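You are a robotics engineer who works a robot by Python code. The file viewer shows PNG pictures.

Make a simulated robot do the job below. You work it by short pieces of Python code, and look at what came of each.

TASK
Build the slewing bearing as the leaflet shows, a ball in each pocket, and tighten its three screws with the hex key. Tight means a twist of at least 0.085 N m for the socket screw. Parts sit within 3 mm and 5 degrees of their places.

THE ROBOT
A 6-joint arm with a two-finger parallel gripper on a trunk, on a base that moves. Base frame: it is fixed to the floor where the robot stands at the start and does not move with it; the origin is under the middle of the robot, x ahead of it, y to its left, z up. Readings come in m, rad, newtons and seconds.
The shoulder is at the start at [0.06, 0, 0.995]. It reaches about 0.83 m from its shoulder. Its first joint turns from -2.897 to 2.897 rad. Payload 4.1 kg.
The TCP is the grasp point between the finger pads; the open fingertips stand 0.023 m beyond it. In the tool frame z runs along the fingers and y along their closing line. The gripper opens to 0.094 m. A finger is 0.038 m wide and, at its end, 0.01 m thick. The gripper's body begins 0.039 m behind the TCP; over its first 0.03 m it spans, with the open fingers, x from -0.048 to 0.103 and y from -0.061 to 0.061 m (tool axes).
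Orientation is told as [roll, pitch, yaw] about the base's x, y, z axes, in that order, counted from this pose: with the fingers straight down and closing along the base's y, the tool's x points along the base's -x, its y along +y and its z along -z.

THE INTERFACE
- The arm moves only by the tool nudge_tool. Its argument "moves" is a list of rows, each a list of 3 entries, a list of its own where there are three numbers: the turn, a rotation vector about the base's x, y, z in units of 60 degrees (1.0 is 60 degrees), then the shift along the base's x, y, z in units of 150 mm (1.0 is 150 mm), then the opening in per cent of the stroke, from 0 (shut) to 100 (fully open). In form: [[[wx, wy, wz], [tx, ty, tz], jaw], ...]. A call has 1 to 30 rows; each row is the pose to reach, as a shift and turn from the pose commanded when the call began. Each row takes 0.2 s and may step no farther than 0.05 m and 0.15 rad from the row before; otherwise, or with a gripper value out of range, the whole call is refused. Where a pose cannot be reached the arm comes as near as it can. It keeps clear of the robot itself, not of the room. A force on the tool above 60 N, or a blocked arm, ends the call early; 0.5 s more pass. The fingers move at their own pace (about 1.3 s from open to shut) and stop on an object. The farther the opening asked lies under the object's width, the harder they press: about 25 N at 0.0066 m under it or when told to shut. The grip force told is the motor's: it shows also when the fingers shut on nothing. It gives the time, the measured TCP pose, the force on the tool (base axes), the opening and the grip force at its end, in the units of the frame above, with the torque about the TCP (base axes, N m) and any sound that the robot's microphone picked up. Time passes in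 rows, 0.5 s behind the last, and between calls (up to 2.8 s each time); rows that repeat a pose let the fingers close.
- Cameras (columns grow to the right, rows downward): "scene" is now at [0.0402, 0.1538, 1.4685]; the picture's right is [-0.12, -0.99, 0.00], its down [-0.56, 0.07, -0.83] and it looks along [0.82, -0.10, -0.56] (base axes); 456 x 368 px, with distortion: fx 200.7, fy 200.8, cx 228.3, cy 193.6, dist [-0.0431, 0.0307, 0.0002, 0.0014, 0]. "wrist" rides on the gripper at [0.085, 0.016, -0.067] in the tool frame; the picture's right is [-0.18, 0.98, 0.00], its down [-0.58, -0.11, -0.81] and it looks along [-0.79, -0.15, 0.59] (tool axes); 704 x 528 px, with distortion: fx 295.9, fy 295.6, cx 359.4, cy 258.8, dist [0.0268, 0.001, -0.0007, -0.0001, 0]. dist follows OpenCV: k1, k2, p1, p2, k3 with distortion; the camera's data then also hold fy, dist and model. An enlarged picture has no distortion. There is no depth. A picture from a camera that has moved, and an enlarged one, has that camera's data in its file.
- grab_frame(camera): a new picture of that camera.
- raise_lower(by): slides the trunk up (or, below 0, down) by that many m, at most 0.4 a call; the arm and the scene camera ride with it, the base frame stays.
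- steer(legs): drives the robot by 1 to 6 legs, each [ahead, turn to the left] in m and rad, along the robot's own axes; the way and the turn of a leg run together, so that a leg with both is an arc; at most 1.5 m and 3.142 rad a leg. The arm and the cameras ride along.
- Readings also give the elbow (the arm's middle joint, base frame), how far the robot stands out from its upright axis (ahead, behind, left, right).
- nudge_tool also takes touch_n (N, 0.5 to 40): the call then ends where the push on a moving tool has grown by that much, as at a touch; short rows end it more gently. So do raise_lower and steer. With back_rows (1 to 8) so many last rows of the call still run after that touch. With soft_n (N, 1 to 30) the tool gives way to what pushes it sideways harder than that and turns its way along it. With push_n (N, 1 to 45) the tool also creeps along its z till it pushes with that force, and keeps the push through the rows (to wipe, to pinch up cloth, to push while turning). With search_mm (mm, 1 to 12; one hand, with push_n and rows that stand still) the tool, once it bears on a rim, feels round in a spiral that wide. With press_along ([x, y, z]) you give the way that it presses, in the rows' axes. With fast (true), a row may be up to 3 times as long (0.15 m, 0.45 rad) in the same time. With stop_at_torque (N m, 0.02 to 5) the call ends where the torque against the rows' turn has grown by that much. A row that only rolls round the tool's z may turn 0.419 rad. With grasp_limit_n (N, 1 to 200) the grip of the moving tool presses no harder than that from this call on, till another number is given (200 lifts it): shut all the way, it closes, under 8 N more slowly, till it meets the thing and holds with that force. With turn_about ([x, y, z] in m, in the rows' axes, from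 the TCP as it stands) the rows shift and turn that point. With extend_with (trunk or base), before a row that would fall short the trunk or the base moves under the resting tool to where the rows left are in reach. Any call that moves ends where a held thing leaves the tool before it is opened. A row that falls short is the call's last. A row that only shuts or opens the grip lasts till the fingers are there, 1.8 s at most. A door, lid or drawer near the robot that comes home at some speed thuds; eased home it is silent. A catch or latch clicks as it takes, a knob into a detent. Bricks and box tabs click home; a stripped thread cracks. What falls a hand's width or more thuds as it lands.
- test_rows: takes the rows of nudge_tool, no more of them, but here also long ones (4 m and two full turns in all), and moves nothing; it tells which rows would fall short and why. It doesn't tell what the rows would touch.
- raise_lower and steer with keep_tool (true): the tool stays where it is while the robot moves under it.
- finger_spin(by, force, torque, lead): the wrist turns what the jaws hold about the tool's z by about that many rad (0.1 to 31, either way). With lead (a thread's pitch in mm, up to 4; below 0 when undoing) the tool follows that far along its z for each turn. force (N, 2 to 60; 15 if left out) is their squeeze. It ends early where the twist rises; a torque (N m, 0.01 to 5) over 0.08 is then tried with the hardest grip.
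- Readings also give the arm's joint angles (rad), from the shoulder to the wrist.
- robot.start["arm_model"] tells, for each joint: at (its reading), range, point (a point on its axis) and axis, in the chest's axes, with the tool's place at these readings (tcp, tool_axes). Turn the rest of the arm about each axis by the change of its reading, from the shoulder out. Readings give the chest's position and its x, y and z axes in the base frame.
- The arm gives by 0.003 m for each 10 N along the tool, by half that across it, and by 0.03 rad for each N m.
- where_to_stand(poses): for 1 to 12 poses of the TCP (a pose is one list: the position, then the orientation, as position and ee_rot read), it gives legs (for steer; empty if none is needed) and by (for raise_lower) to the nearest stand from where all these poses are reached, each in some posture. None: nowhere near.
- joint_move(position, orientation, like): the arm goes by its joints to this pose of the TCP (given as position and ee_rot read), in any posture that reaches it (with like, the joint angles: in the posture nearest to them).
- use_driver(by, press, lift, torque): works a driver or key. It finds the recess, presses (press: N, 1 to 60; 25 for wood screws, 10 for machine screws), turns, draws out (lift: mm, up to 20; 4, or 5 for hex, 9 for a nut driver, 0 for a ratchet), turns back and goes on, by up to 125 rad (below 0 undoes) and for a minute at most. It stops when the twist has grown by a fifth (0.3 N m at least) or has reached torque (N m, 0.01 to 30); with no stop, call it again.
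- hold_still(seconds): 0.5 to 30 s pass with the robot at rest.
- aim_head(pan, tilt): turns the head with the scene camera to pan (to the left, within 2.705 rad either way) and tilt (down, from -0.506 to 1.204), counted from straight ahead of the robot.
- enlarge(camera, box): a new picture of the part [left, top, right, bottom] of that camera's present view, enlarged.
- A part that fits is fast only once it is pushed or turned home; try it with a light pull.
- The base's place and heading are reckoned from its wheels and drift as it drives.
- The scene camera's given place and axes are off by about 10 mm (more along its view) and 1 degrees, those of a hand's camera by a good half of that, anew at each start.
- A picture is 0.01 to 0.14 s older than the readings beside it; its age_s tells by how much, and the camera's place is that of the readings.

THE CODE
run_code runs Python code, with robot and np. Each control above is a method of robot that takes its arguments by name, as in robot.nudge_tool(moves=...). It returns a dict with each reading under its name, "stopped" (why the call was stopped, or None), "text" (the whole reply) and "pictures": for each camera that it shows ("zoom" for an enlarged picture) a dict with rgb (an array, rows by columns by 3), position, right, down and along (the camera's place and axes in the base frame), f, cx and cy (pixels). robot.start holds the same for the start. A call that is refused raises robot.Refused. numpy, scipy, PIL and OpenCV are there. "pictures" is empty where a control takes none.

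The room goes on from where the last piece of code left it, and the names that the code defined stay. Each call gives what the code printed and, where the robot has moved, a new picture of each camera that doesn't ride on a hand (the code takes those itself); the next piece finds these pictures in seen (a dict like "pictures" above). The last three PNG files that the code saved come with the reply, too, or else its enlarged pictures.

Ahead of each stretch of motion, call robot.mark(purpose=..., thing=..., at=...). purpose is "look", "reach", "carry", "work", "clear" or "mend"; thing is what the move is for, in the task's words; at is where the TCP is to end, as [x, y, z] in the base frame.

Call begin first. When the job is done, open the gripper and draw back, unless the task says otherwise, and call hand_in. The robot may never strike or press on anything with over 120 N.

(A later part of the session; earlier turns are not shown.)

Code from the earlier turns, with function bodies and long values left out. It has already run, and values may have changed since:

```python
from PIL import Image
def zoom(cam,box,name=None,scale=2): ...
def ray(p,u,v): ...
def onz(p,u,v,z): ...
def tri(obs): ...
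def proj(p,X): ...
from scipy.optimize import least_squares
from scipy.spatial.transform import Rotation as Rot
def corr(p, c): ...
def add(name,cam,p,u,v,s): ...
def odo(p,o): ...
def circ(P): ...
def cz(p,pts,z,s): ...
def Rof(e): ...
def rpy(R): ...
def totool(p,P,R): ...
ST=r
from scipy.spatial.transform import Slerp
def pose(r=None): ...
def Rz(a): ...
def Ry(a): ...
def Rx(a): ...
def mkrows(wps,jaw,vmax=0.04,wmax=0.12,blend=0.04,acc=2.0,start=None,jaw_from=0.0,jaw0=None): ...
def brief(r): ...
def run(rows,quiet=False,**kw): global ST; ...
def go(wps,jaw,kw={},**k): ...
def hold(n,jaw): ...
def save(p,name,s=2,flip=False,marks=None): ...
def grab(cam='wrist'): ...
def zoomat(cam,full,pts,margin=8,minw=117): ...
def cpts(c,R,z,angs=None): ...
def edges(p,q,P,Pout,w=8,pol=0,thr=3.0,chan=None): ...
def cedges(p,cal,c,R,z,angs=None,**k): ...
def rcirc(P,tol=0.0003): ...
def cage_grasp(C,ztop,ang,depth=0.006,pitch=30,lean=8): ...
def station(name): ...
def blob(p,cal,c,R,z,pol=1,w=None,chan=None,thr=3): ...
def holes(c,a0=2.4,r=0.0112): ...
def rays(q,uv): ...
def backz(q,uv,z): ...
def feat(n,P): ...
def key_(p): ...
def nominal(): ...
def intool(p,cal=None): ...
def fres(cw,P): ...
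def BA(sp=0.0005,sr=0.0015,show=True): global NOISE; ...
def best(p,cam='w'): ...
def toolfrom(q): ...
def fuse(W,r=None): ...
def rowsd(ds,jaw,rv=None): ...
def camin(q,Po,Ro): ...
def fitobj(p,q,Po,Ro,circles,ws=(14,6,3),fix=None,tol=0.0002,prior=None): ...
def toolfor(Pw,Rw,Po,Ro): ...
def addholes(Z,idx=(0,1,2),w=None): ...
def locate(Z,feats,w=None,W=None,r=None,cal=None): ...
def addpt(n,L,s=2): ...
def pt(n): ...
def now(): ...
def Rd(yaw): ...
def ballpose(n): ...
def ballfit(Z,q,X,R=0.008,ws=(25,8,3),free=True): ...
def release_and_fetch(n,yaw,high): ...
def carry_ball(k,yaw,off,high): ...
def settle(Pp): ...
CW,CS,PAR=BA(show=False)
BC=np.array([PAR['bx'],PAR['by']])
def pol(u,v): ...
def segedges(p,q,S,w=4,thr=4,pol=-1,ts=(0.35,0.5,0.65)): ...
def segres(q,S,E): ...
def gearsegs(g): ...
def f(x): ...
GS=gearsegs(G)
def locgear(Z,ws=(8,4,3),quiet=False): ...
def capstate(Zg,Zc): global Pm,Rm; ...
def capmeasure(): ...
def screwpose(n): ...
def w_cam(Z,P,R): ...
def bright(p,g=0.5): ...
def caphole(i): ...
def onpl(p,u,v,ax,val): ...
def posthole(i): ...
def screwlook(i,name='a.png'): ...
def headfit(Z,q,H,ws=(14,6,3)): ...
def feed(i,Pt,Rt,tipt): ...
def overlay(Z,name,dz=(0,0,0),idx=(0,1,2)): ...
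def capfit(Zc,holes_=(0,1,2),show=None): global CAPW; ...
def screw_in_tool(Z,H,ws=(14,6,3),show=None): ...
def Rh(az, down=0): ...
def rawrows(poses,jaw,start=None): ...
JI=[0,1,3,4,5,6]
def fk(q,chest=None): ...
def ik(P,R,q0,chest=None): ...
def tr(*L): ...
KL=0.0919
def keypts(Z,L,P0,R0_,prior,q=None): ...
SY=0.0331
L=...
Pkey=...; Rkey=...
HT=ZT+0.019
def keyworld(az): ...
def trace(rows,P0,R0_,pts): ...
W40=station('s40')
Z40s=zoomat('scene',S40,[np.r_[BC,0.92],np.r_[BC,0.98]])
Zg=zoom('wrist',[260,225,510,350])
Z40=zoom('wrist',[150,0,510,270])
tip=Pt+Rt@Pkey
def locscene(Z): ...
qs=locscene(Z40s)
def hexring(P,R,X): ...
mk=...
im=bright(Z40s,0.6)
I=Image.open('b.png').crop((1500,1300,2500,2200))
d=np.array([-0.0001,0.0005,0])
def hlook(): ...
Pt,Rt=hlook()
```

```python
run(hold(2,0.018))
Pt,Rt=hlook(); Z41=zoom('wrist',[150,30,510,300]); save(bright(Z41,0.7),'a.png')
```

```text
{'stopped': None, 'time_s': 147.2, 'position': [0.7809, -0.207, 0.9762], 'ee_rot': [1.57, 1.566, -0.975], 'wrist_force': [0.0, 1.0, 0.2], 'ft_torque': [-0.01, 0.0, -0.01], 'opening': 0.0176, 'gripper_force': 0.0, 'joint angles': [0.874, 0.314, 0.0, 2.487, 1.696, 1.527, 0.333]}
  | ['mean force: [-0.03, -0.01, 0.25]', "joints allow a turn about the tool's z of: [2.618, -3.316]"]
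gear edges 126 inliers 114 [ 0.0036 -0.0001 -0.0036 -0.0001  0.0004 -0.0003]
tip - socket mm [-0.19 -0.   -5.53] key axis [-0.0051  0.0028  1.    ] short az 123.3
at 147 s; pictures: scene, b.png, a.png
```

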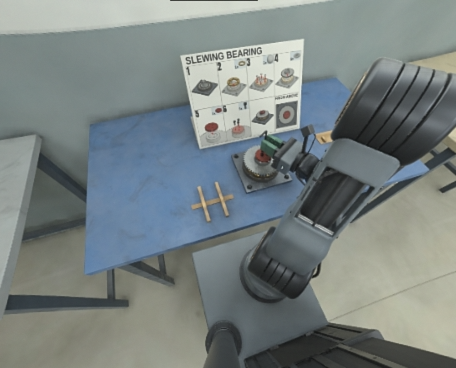

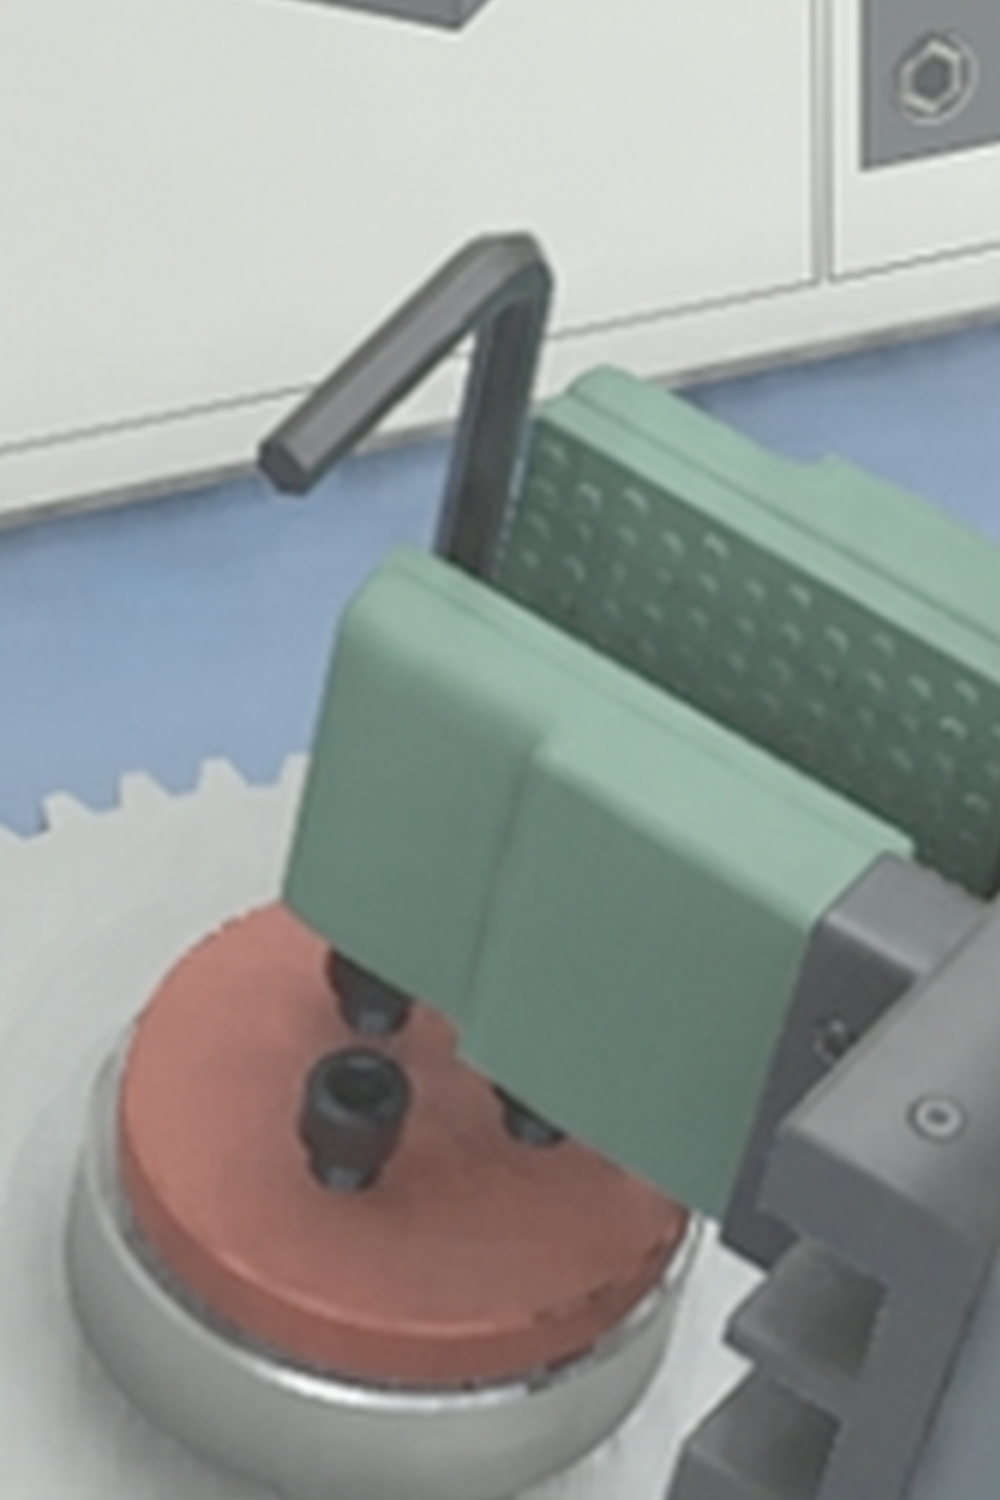

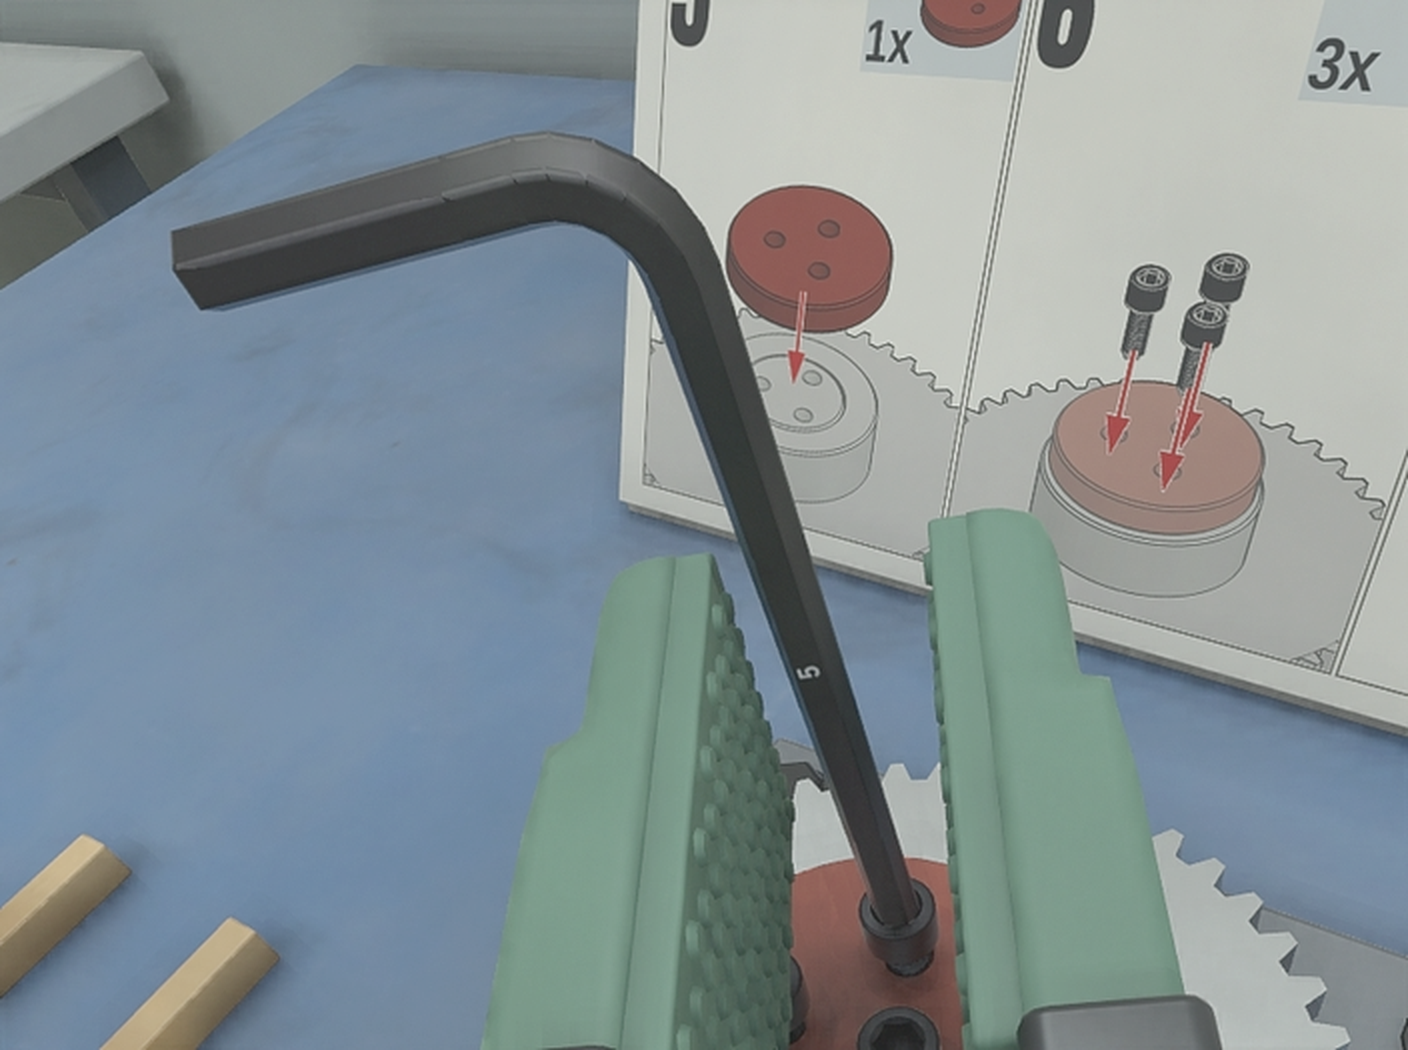

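```python
KP=dict(five=(0.0472,0,0.0025),A=(KL-0.00144,SY,0.0025),B=(KL+0.00144,SY,0.0025),C=(KL+0.00289,SY,0))
Pt,Rt=fuse(grab())
Pk1,Rk1=keypts(Z41,[(KP['five'],(808,673)),(KP['A'],(200,306)),(KP['B'],(175,267)),(KP['C'],(172,231))],Pkey+[0.0012,0,0],Rkey,[.0005,.0002,.0002,.05,.1,.1])
print(Pk1,np.degrees(Rot.from_matrix(Rkey.T@Rk1).as_rotvec()).round(2))
Rkw=Rt@Rk1; Pkw=np.r_[posthole(0)[:2],HT-0.0038]; print('axis',Rkw[:,0].round(4),'short',Rkw[:,1].round(3),'top',Pkw+Rkw@[KL,0,0])
# grip from above: tool z down the long leg, short leg towards the camera side
GZ2=0.066   # tip this far ahead of the TCP
def above(Pk,Rk): 
    z=-Rk[:,0]; x=Rk[:,1]; return Pk-z*GZ2,np.c_[x,np.cross(z,x),z]
Pg2,Rg2=above(Pkw,Rkw); print(Pg2,np.degrees(rpy(Rg2)))
sl=Slerp([0,1],Rot.from_matrix([Rt,Rg2])); zt=Rt[:,2]; print('turn',np.degrees(Rot.from_matrix(Rg2@Rt.T).magnitude()))
Pab=Pg2-Rg2[:,2]*0.066
wps=[(Pt-zt*0.014+[0,0,0.002],Rt),(Pt-zt*0.028+[0,0,0.045],sl(0.2).as_matrix()),(Pab-zt*0.022+[0,0,0.004],sl(0.7).as_matrix()),(Pab,Rg2)]
rows=mkrows(wps,0.024,blend=0.012,start=(Pt,Rt)); print(len(rows),robot.test_rows(moves=rows)['text'])
def boxdist(X,lo,hi): return np.linalg.norm(np.maximum(0,np.maximum(np.array(lo)-X,X-np.array(hi))),axis=1).min()
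def keycloud(Pk,Rk): return np.array([Pk+Rk@[x,0,0] for x in np.linspace(0,KL,40)]+[Pk+Rk@[KL,y,0] for y in np.linspace(0,SY,15)])
def clearance(rows,P0,R0_,C,rad=0.003):
    out=[]
    for r_ in rows:
        P=P0+np.array(r_[1])*0.15; R=Rot.from_rotvec(np.array(r_[0])*np.pi/3).as_matrix()@R0_; X=(C-P)@R; h=r_[2]/100*0.0941/2
        out.append(min(boxdist(X,[-.0195,h,-.04],[.0195,h+.0145,.0237]),boxdist(X,[-.0195,-h-.0145,-.04],[.0195,-h,.0237]),boxdist(X,[-.048,-.061,-.12],[.048,.061,-.039]),boxdist(X,[0,-.03,-.12],[.11,.05,-.045]))-rad)
    return (np.array(out)*1000).round(1)
print(clearance(rows,Pt,Rt,keycloud(Pkw,Rkw)))
q=np.array(ST['joint angles'])[JI]
for r_ in rows[::2]:
    q,c=ik(Pt+np.array(r_[1])*0.15,Rot.from_rotvec(np.array(r_[0])*np.pi/3).as_matrix()@Rt,q); print(q.round(2),end=' ')
```

```text
res [-0.5 -0.4  1.   1.5 -0.8  0.6  0.2 -1.8]
[-3.98073612e-02  1.55431712e-06  2.04371230e-02] [-1.09 -0.78  3.78]
axis [-0.0477  0.0517  0.9975] short [-0.529  0.846 -0.069] top [ 0.79508818 -0.19006744  1.02757241]
[ 0.79632308 -0.19140703  1.00173657] [  0.74315957  -3.96486929 -57.9536814 ]
turn 120.61009864177572
20 every row is in reach
[ 9.  13.8 15.8 16.4 15.8 14.5 12.7 11.4 11.  11.5 13.  15.3 17.2 18.2
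 18.4 18.  17.4 17.2 17.2 17.3]
[0.92 0.3  2.48 1.65 1.53 0.34] [0.95 0.19 2.42 1.46 1.48 0.41] [0.94 0.09 2.34 1.27 1.44 0.47] [0.88 0.03 2.26 1.11 1.39 0.52] [ 0.8  -0.02  2.18  0.93  1.35  0.56] [ 0.72 -0.06  2.1   0.76  1.31  0.6 ] [ 0.61 -0.08  2.04  0.57  1.29  0.65] [ 0.5  -0.09  1.99  0.37  1.26  0.69] [ 0.39 -0.09  1.96  0.17  1.23  0.74] [ 0.29 -0.08  1.95 -0.01  1.21  0.78]
at 147 s; pictures: scene
```

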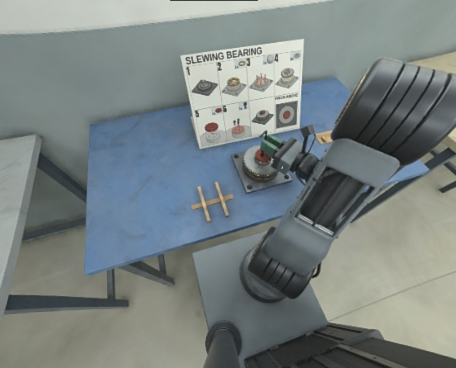

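```python
import inspect
print(np.round(np.array([r[0]+r[1]+[r[2]] for r in rows]),3))
print(Pt,rpy(Rt),pose()[0],rpy(pose()[1]),Pab,Pg2,rpy(Rg2))
```

```text
[[-1.1000e-02  2.0000e-03  7.0000e-03 -6.4000e-02 -4.3000e-02  2.0000e-02
   2.5505e+01]
 [-7.3000e-02  1.5000e-02  4.8000e-02 -9.4000e-02 -6.4000e-02  7.7000e-02
   2.5505e+01]
 [-1.6700e-01  3.4000e-02  1.0900e-01 -1.1600e-01 -7.9000e-02  1.5700e-01
   2.5505e+01]
 [-2.6000e-01  5.4000e-02  1.7000e-01 -1.3700e-01 -9.3000e-02  2.3700e-01
   2.5505e+01]
 [-3.5300e-01  7.3000e-02  2.3100e-01 -1.4400e-01 -9.4000e-02  2.9900e-01
   2.5505e+01]
 [-4.4600e-01  9.2000e-02  2.9200e-01 -1.3800e-01 -8.4000e-02  3.4600e-01
   2.5505e+01]
 [-5.3900e-01  1.1100e-01  3.5300e-01 -1.2700e-01 -6.8000e-02  3.8500e-01
   2.5505e+01]
 [-6.3200e-01  1.3000e-01  4.1400e-01 -1.1400e-01 -5.2000e-02  4.2300e-01
   2.5505e+01]
 [-7.2500e-01  1.5000e-01  4.7500e-01 -1.0200e-01 -3.5000e-02  4.6200e-01
   2.5505e+01]
 [-8.1900e-01  1.6900e-01  5.3600e-01 -9.0000e-02 -1.9000e-02  5.0000e-01
   2.5505e+01]
 [-9.1200e-01  1.8800e-01  5.9700e-01 -7.7000e-02 -2.0000e-03  5.3800e-01
   2.5505e+01]
 [-1.0050e+00  2.0700e-01  6.5800e-01 -6.5000e-02  1.4000e-02  5.7600e-01
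   2.5505e+01]
 [-1.0980e+00  2.2600e-01  7.1900e-01 -5.0000e-02  3.1000e-02  6.0400e-01
   2.5505e+01]
 [-1.1910e+00  2.4600e-01  7.8000e-01 -3.2000e-02  4.6000e-02  6.2000e-01
   2.5505e+01]
 [-1.2840e+00  2.6500e-01  8.4100e-01 -1.2000e-02  6.2000e-02  6.2800e-01
   2.5505e+01]
 [-1.3780e+00  2.8400e-01  9.0200e-01  9.0000e-03  7.8000e-02  6.2800e-01
   2.5505e+01]
 [-1.4710e+00  3.0300e-01  9.6300e-01  3.2000e-02  9.3000e-02  6.2300e-01
   2.5505e+01]
 [-1.5640e+00  3.2200e-01  1.0240e+00  5.5000e-02  1.0900e-01  6.1800e-01
   2.5505e+01]
 [-1.6260e+00  3.3500e-01  1.0650e+00  7.0000e-02  1.1900e-01  6.1500e-01
   2.5505e+01]
 [-1.6570e+00  3.4200e-01  1.0850e+00  7.7000e-02  1.2400e-01  6.1300e-01
   2.5505e+01]]
[ 0.78157499 -0.20660103  0.97561139] [ 1.57729871  1.56631232 -0.96823371] [ 0.7809 -0.207   0.9762] [ 1.57   1.566 -0.975] [ 0.79317624 -0.18799341  1.06757307] [ 0.79632308 -0.19140703  1.00173657] [ 0.01297058 -0.06920002 -1.01148255]
at 147 s; pictures: none, as the robot has not moved
```

```python
robot.mark(purpose='reach',thing='hex key',at=[float(x) for x in Pg2])
run(rows)
W=grab(); Pn,Rn=fuse(W); print(Pn,np.degrees(rpy(Rn)))
q=w_cam(W,Pn,Rn)
mk=[proj(q,X) for X in keycloud(Pkw,Rkw)[::3]]
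save(bright(W,0.7),'w.png',marks=mk)
Z=zoomat('wrist',W,list(keycloud(Pkw,Rkw)),margin=15)
q=w_cam(Z,Pn,Rn)
mk=[proj(q,X) for X in keycloud(Pkw,Rkw)[::3]]
save(bright(Z,0.7),'z.png',marks=mk)
```

```text
{'stopped': None, 'time_s': 151.5, 'position': [0.7947, -0.1878, 1.0675], 'ee_rot': [0.008, -0.067, -1.016], 'wrist_force': [-0.1, 0.5, -0.3], 'ft_torque': [-0.02, 0.01, 0.01], 'opening': 0.0238, 'gripper_force': 0.1, 'joint angles': [0.267, -0.073, 0.0, 1.943, -0.044, 1.218, 0.796]}
  | ["joints allow a turn about the tool's z of: [2.094, -3.665]"]
[ 0.79473996 -0.18763113  1.06759931] [  0.44103918  -3.78244534 -58.21182421]
at 151 s; pictures: scene, w.png, z.png
```

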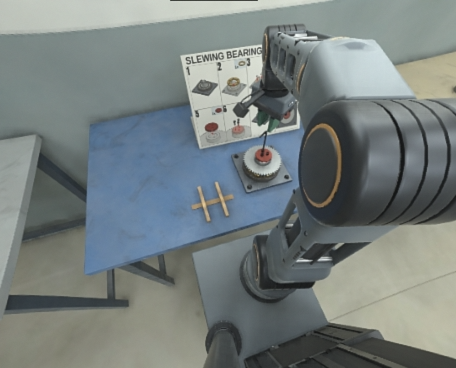

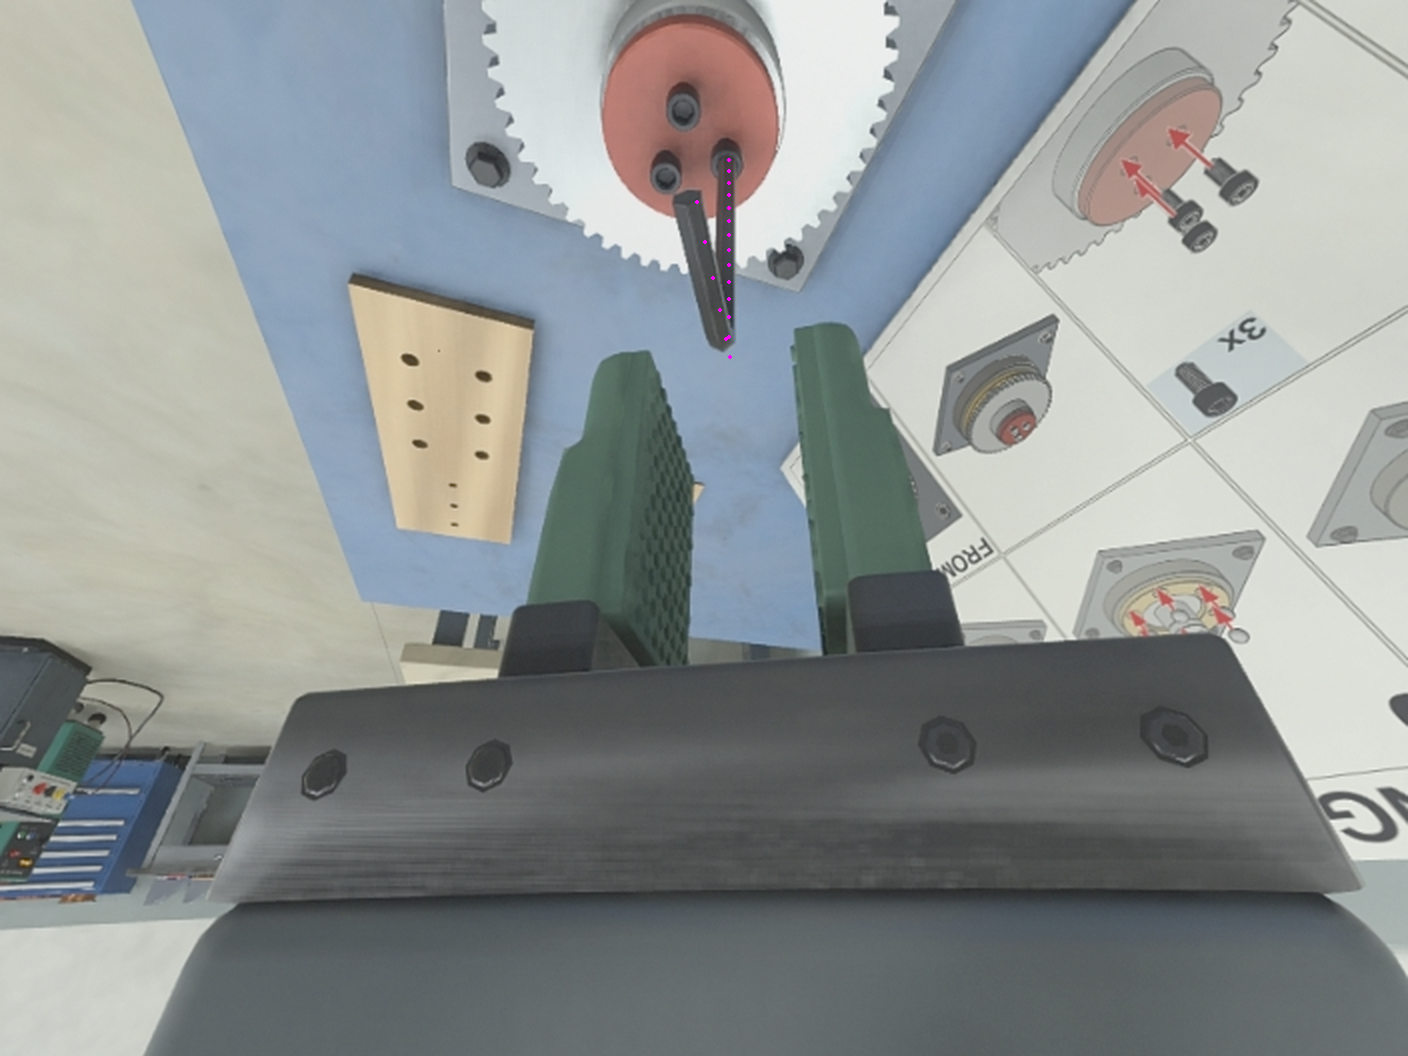

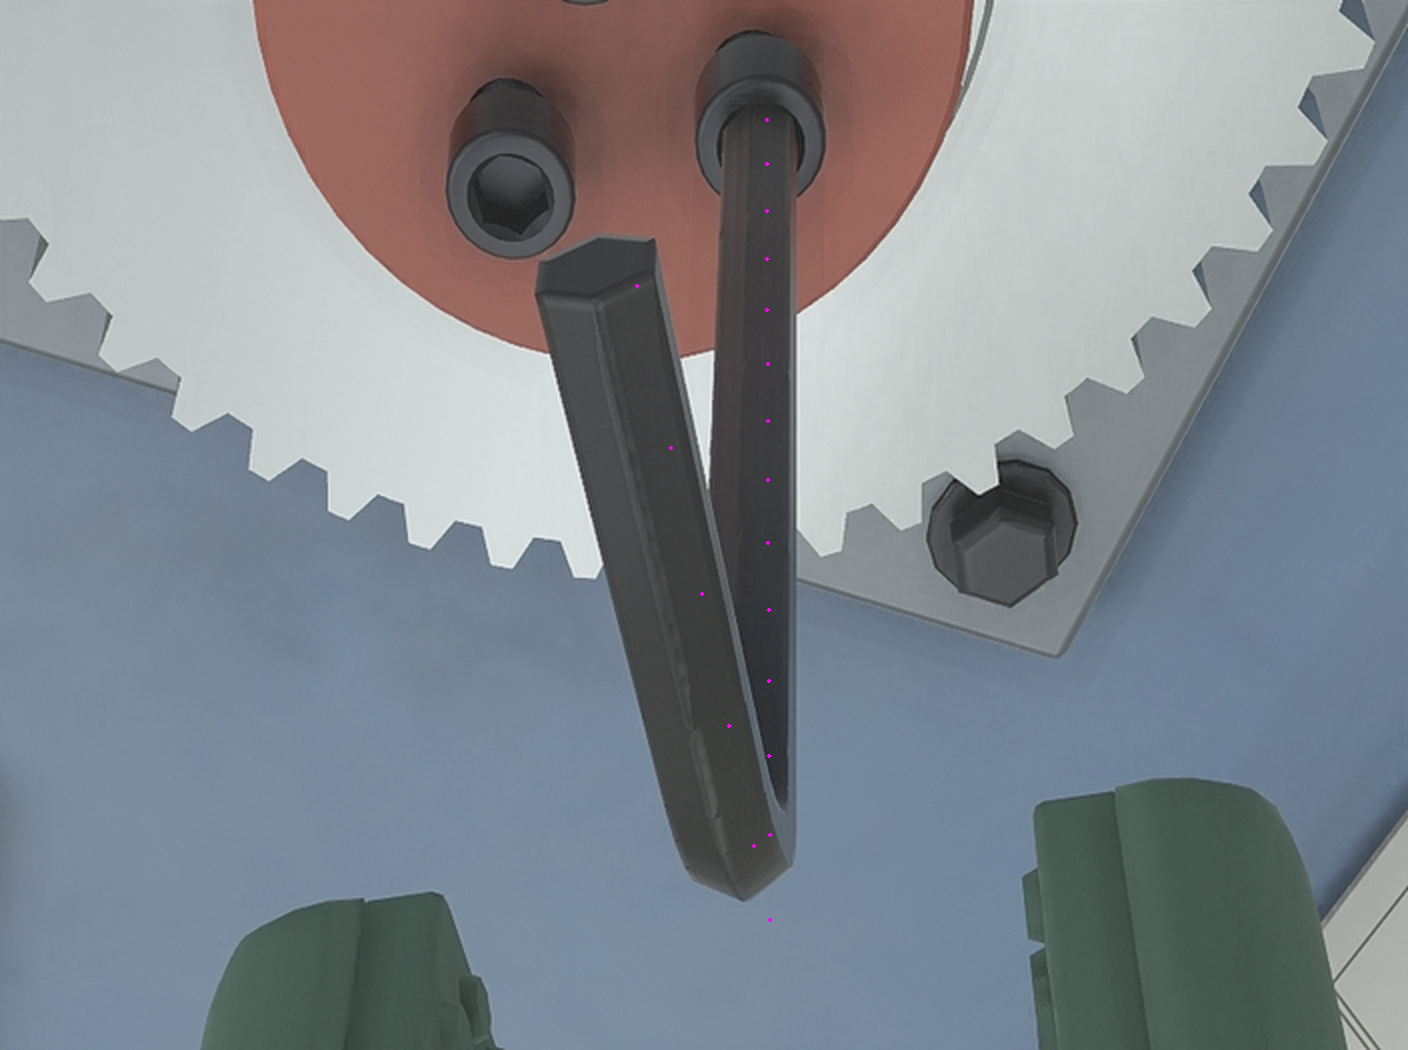

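```python
W=station('abovekey')
Zg=zoom('wrist',[220,0,470,187])
Pt,Rt=locgear(Zg); print(Pt,np.degrees(rpy(Rt)))
print(KP)
q=w_cam(Z,Pt,Rt)
mk=[proj(q,X) for X in keycloud(Pkw,Rkw)]
save(bright(Z,0.6),'z.png',marks=mk)
S=grab('scene')
Zs=zoomat('scene',S,list(keycloud(Pkw,Rkw))+[np.r_[BC[:2],0.86]],margin=14)
try:
    locscene(Zs)
except Exception as e: print(e)
qs=best(Zs,'s')
save(bright(Zs,0.7),'s.png',marks=[proj(qs,X) for X in keycloud(Pkw,Rkw)[::2]])
```

```text
abovekey cam in tool [ 0.0848  0.016  -0.067 ] [-0.7914 -0.1486  0.5928] [-1.845e-01  9.829e-01  2.000e-04] chest [0.3899, -0.0999, 0.9953]
gear edges 337 inliers 333 [-0.0002  0.0007  0.0024 -0.0002  0.      0.0003]
[ 0.79480666 -0.187798    1.0675577 ] [  0.55995874  -3.7596212  -58.25986168]
{'five': (0.0472, 0, 0.0025), 'A': (0.09046, 0.0331, 0.0025), 'B': (0.09333999999999999, 0.0331, 0.0025), 'C': (0.09479, 0.0331, 0)}
at 151 s; pictures: z.png, s.png
```

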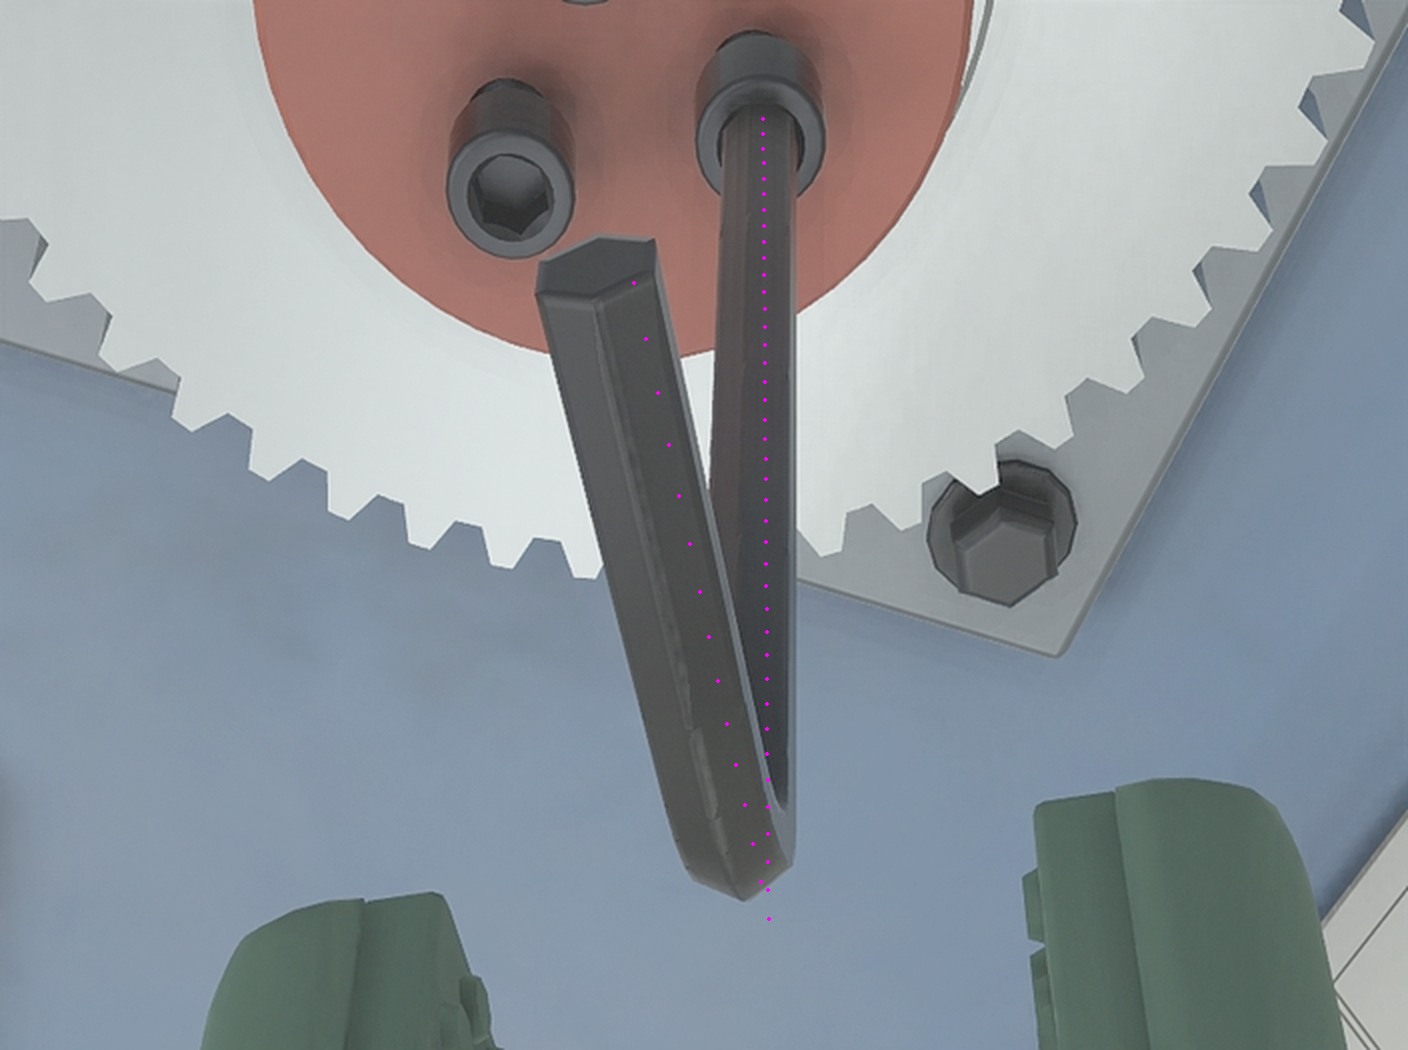

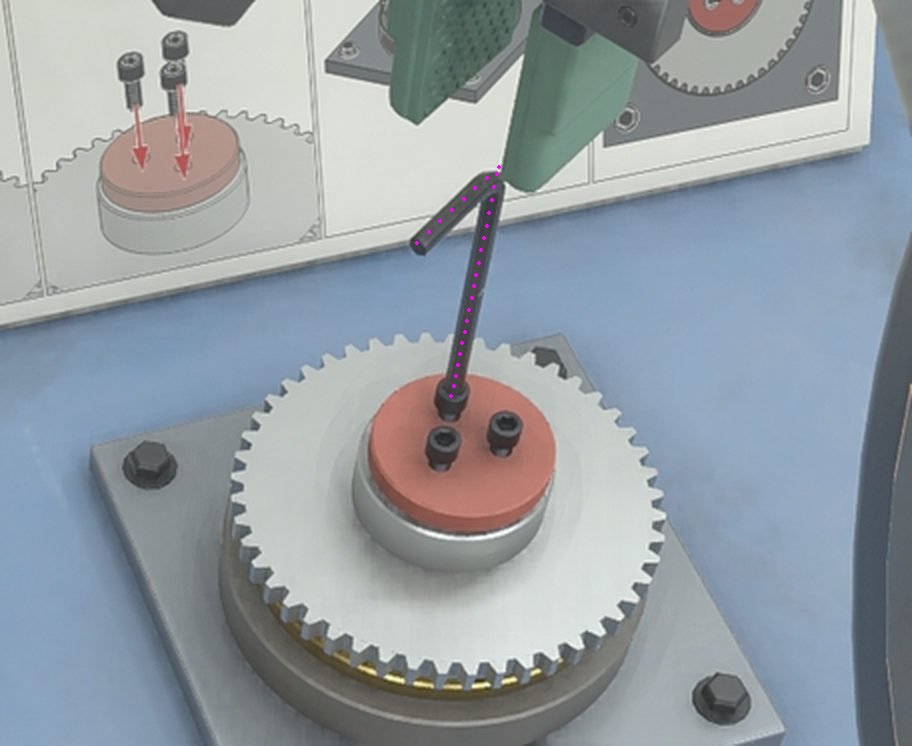

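```python
a=0.00289;b=0.00144;c=0.0025
ENDF=[(KL+a,SY,0),(KL+b,SY,c),(KL-b,SY,c),(KL-a,SY,0),(KL-b,SY,-c),(KL+b,SY,-c)]
uvs=[(598,304),(537,292),(540,262),(599,236),(655,239),(658,272)]
def linedist(q,P,R,uv):
    A=proj(q,P); B=proj(q,P+R[:,0]*0.08); d=(B-A)/np.linalg.norm(B-A); e=(np.array(uv)+.5)/2-.5-A
    return d[0]*e[1]-d[1]*e[0]
def keyfit(q,L,lines,P0,R0_,prior):
    def f(x):
        R=R0_@Rot.from_rotvec(x[3:]).as_matrix(); P=P0+x[:3]
        r=[proj(q,P+R@np.array(X))-((np.array(uv)+.5)/2-.5) for X,uv in L]
        return np.r_[np.concatenate(r)/0.7 if L else [],[linedist(q,P,R,uv)/0.5 for uv in lines],x/np.array(prior)]
    s=least_squares(f,np.zeros(6),x_scale=[1e-3]*3+[1e-2]*3); print('res',s.fun.round(1)); return P0+s.x[:3],R0_@Rot.from_rotvec(s.x[3:]).as_matrix()
q=w_cam(Z,Pt,Rt)
P2,R2=keyfit(q,list(zip(ENDF,uvs)),[(758.5,205),(754,480)],Pkw,Rkw,[0.0002,0.0002,0.0005,0.05,0.03,0.03])
print(P2,R2[:,0],np.degrees(np.arctan2(R2[1,1],R2[0,1])),np.degrees(np.arccos(R2[2,0])))
print(Pkw,Rkw[:,0],np.degrees(np.arctan2(Rkw[1,1],Rkw[0,1])))
qs=locscene(Zs)
save(bright(Zs,0.7),'s.png',s=3,marks=[proj(qs,X) for X in keycloud(P2,R2)[::2]])
save(bright(Z,0.6),'z.png',marks=[proj(q,X) for X in keycloud(P2,R2)]+[proj(q,P2+R2@np.array(X)) for X in ENDF])
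```

```text
res [-2.6 -1.7  0.1  2.6  1.  -0.   1.4 -1.4  2.1  0.1 -1.7  0.5  0.2 -0.
 -1.  -0.5 -0.1  0.2 -0.3  0.3]
[ 0.79926524 -0.19491597  0.93587478] [-0.05931748  0.05361205  0.99679847] 122.65808511775336 4.585984210455375
[ 0.79946991 -0.19482065  0.93590007] [-0.04767928  0.05172149  0.99752272] 122.0463185973942
at 151 s; pictures: s.png, z.png
```

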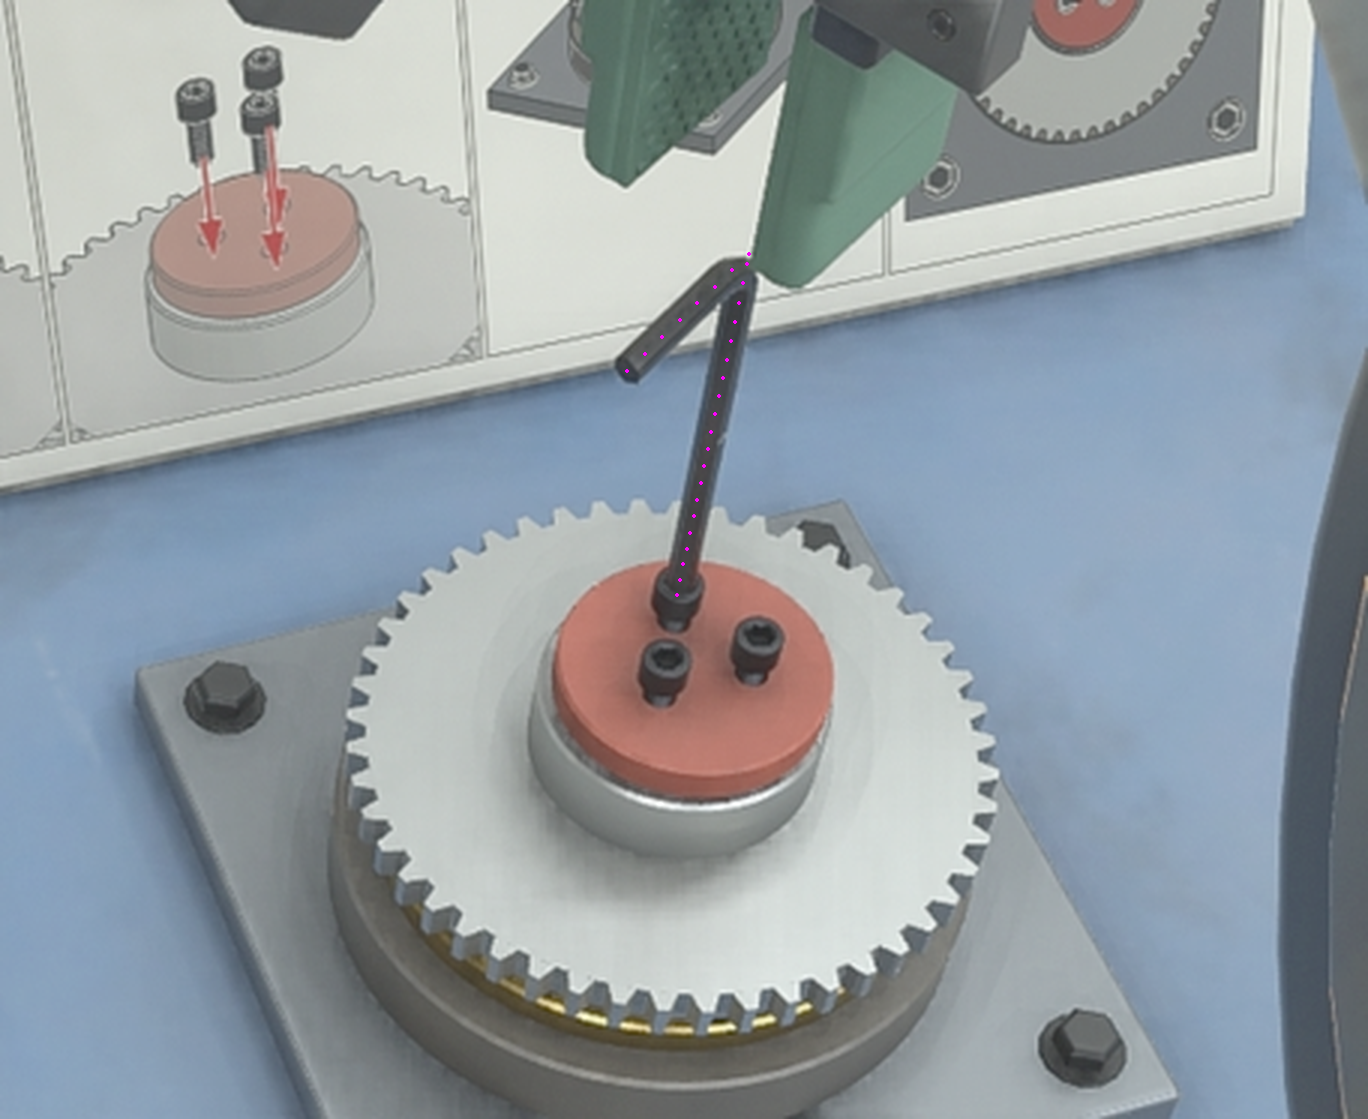

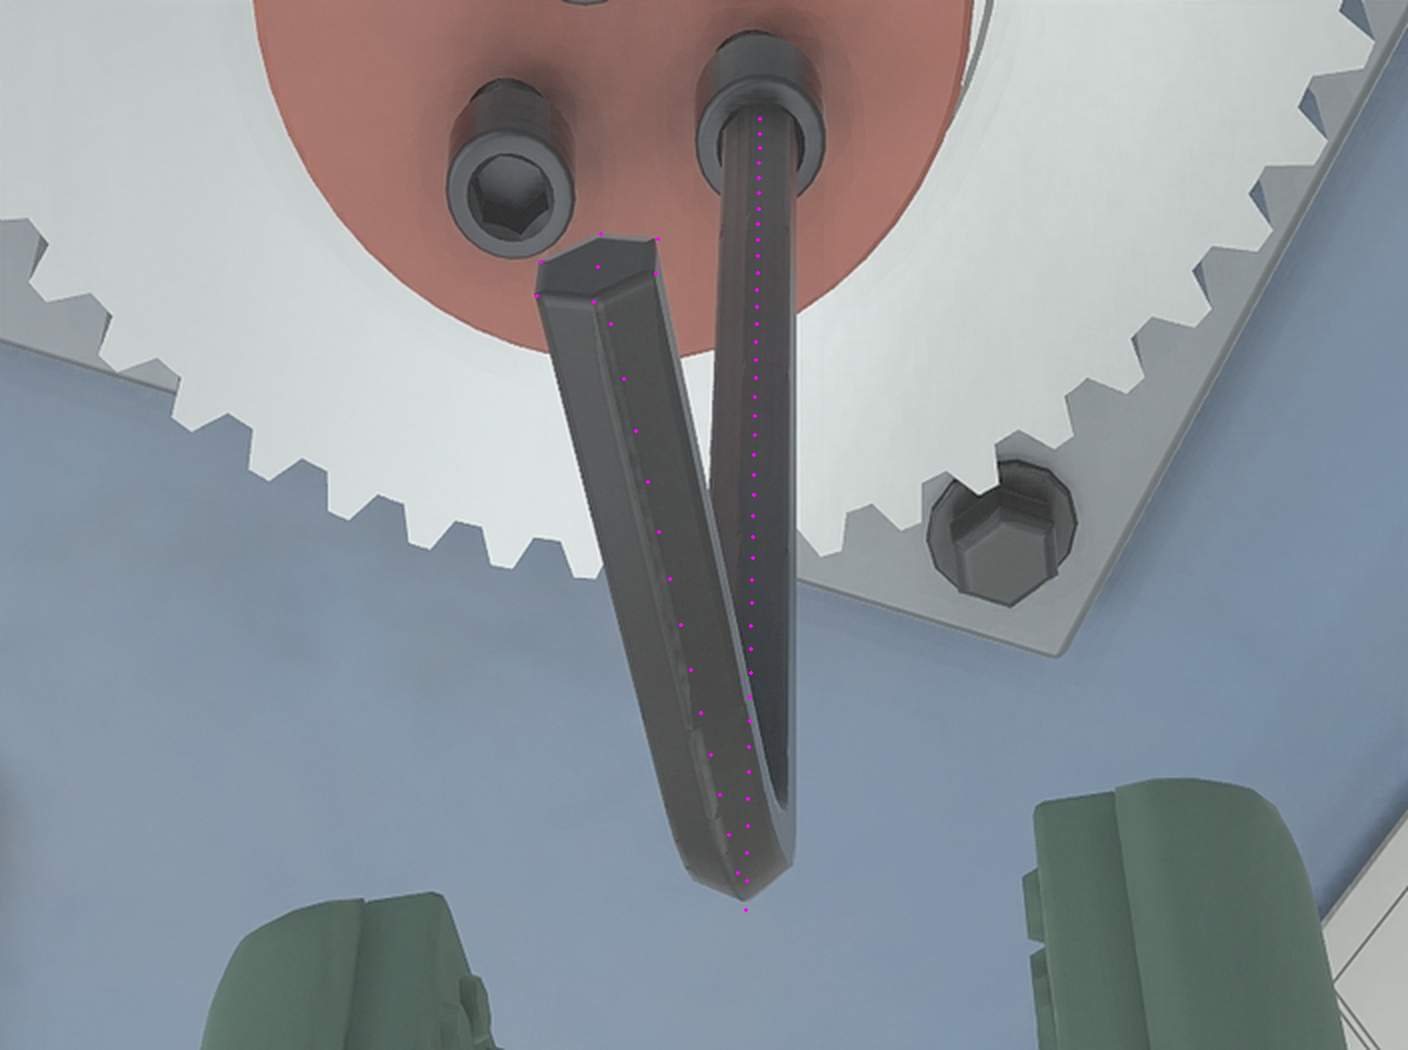

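```python
Pkw,Rkw=P2,R2
Zf=zoom('wrist',[230,140,500,342])
q=intool(Zf); h=ST['opening']/2
mk=[]
for z in (0.0227,0.01,0,-0.01,-0.02,-0.026,-0.03,-0.039):
    for x in np.linspace(-0.019,0.019,9):
        for s_ in(-1,1):
            mk.append(tuple(proj(q,np.array([x,s_*h,z])))+((255,255,0) if z==-0.026 else (255,0,255),))
save(bright(Zf,0.6),'z.png',marks=mk)
```

```text
at 151 s; pictures: z.png
```

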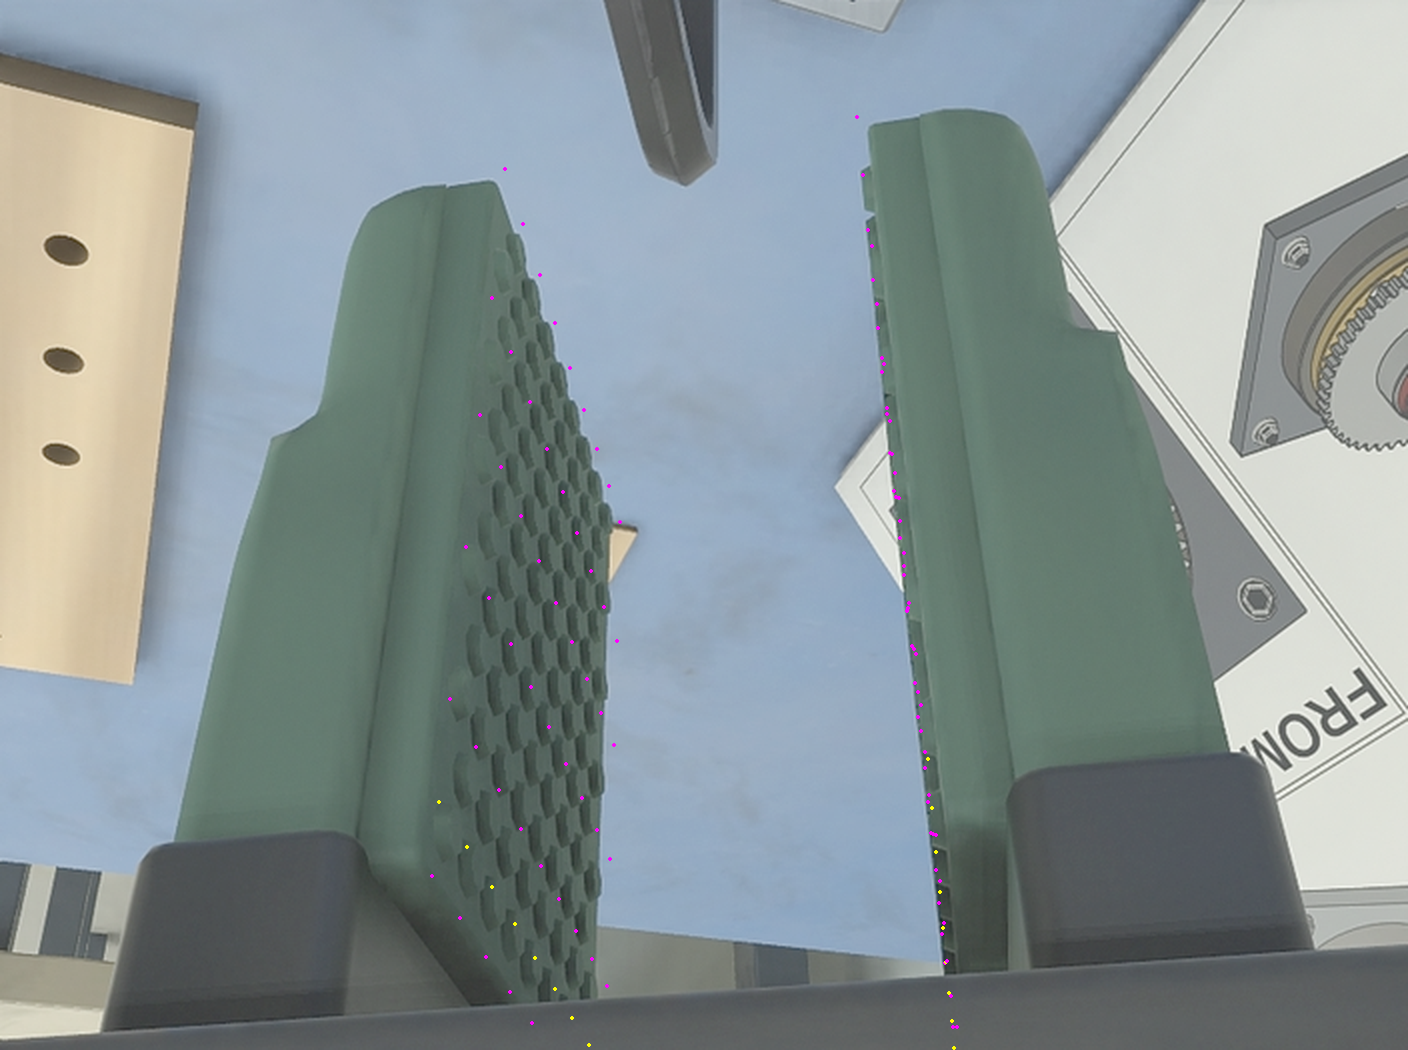

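```python
GZ2=0.072
Pg2,Rg2=above(Pkw,Rkw); print(Pg2,np.degrees(rpy(Rg2)))
rows=mkrows([(Pg2-Rg2[:,2]*0.035,Rg2),(Pg2,Rg2)],0.012,vmax=0.016,blend=0.01,start=(Pt,Rt),jaw_from=0.45,jaw0=0.024)
print(len(rows),clearance(rows,Pt,Rt,keycloud(Pkw,Rkw)))
robot.mark(purpose='reach',thing='hex key',at=[float(x) for x in Pg2])
run(rows)
W=station('atkey')
Zg=zoom('wrist',[220,0,470,187])
Pt,Rt=locgear(Zg); print(Pt,np.degrees(rpy(Rt)))
print('tip in tool',Rt.T@(Pkw-Pt),'axis',Rt.T@Rkw[:,0],'short',Rt.T@Rkw[:,1])
q=w_cam(W,Pt,Rt)
save(bright(W,0.7),'w.png',marks=[proj(q,X) for X in keycloud(Pkw,Rkw)[::3]])
```

```text
[ 0.79499438 -0.1910559   1.00764427] [  1.20383571  -4.4254846  -57.34191488]
6 [12.1  8.   2.9  3.   3.   3. ]
{'stopped': None, 'time_s': 152.9, 'position': [0.7937, -0.1905, 1.0082], 'ee_rot': [0.019, -0.077, -1.001], 'wrist_force': [0.7, -0.2, 0.6], 'ft_torque': [-0.04, -0.01, 0.0], 'opening': 0.0121, 'gripper_force': 0.0, 'joint angles': [0.278, -0.026, 0.0, 2.077, -0.047, 1.021, 0.782]}
  | ["joints allow a turn about the tool's z of: [2.094, -3.665]"]
atkey cam in tool [ 0.0845  0.0159 -0.0663] [-0.7931 -0.1501  0.5904] [-0.185   0.9828  0.0012] chest [0.39, -0.1, 0.9953]
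gear edges 308 inliers 308 [0.0013 0.0001 0.0019 0.0003 0.0001 0.0005]
[ 0.79425806 -0.19103516  1.00775691] [  1.08029892  -4.402228   -57.44861082]
tip in tool [-0.0004302   0.00077225  0.07215533] axis [ 3.66673228e-04 -2.29977835e-03 -9.99997288e-01] short [ 9.99998194e-01 -1.86396756e-03  3.70960284e-04]
at 153 s; pictures: scene, w.png
```

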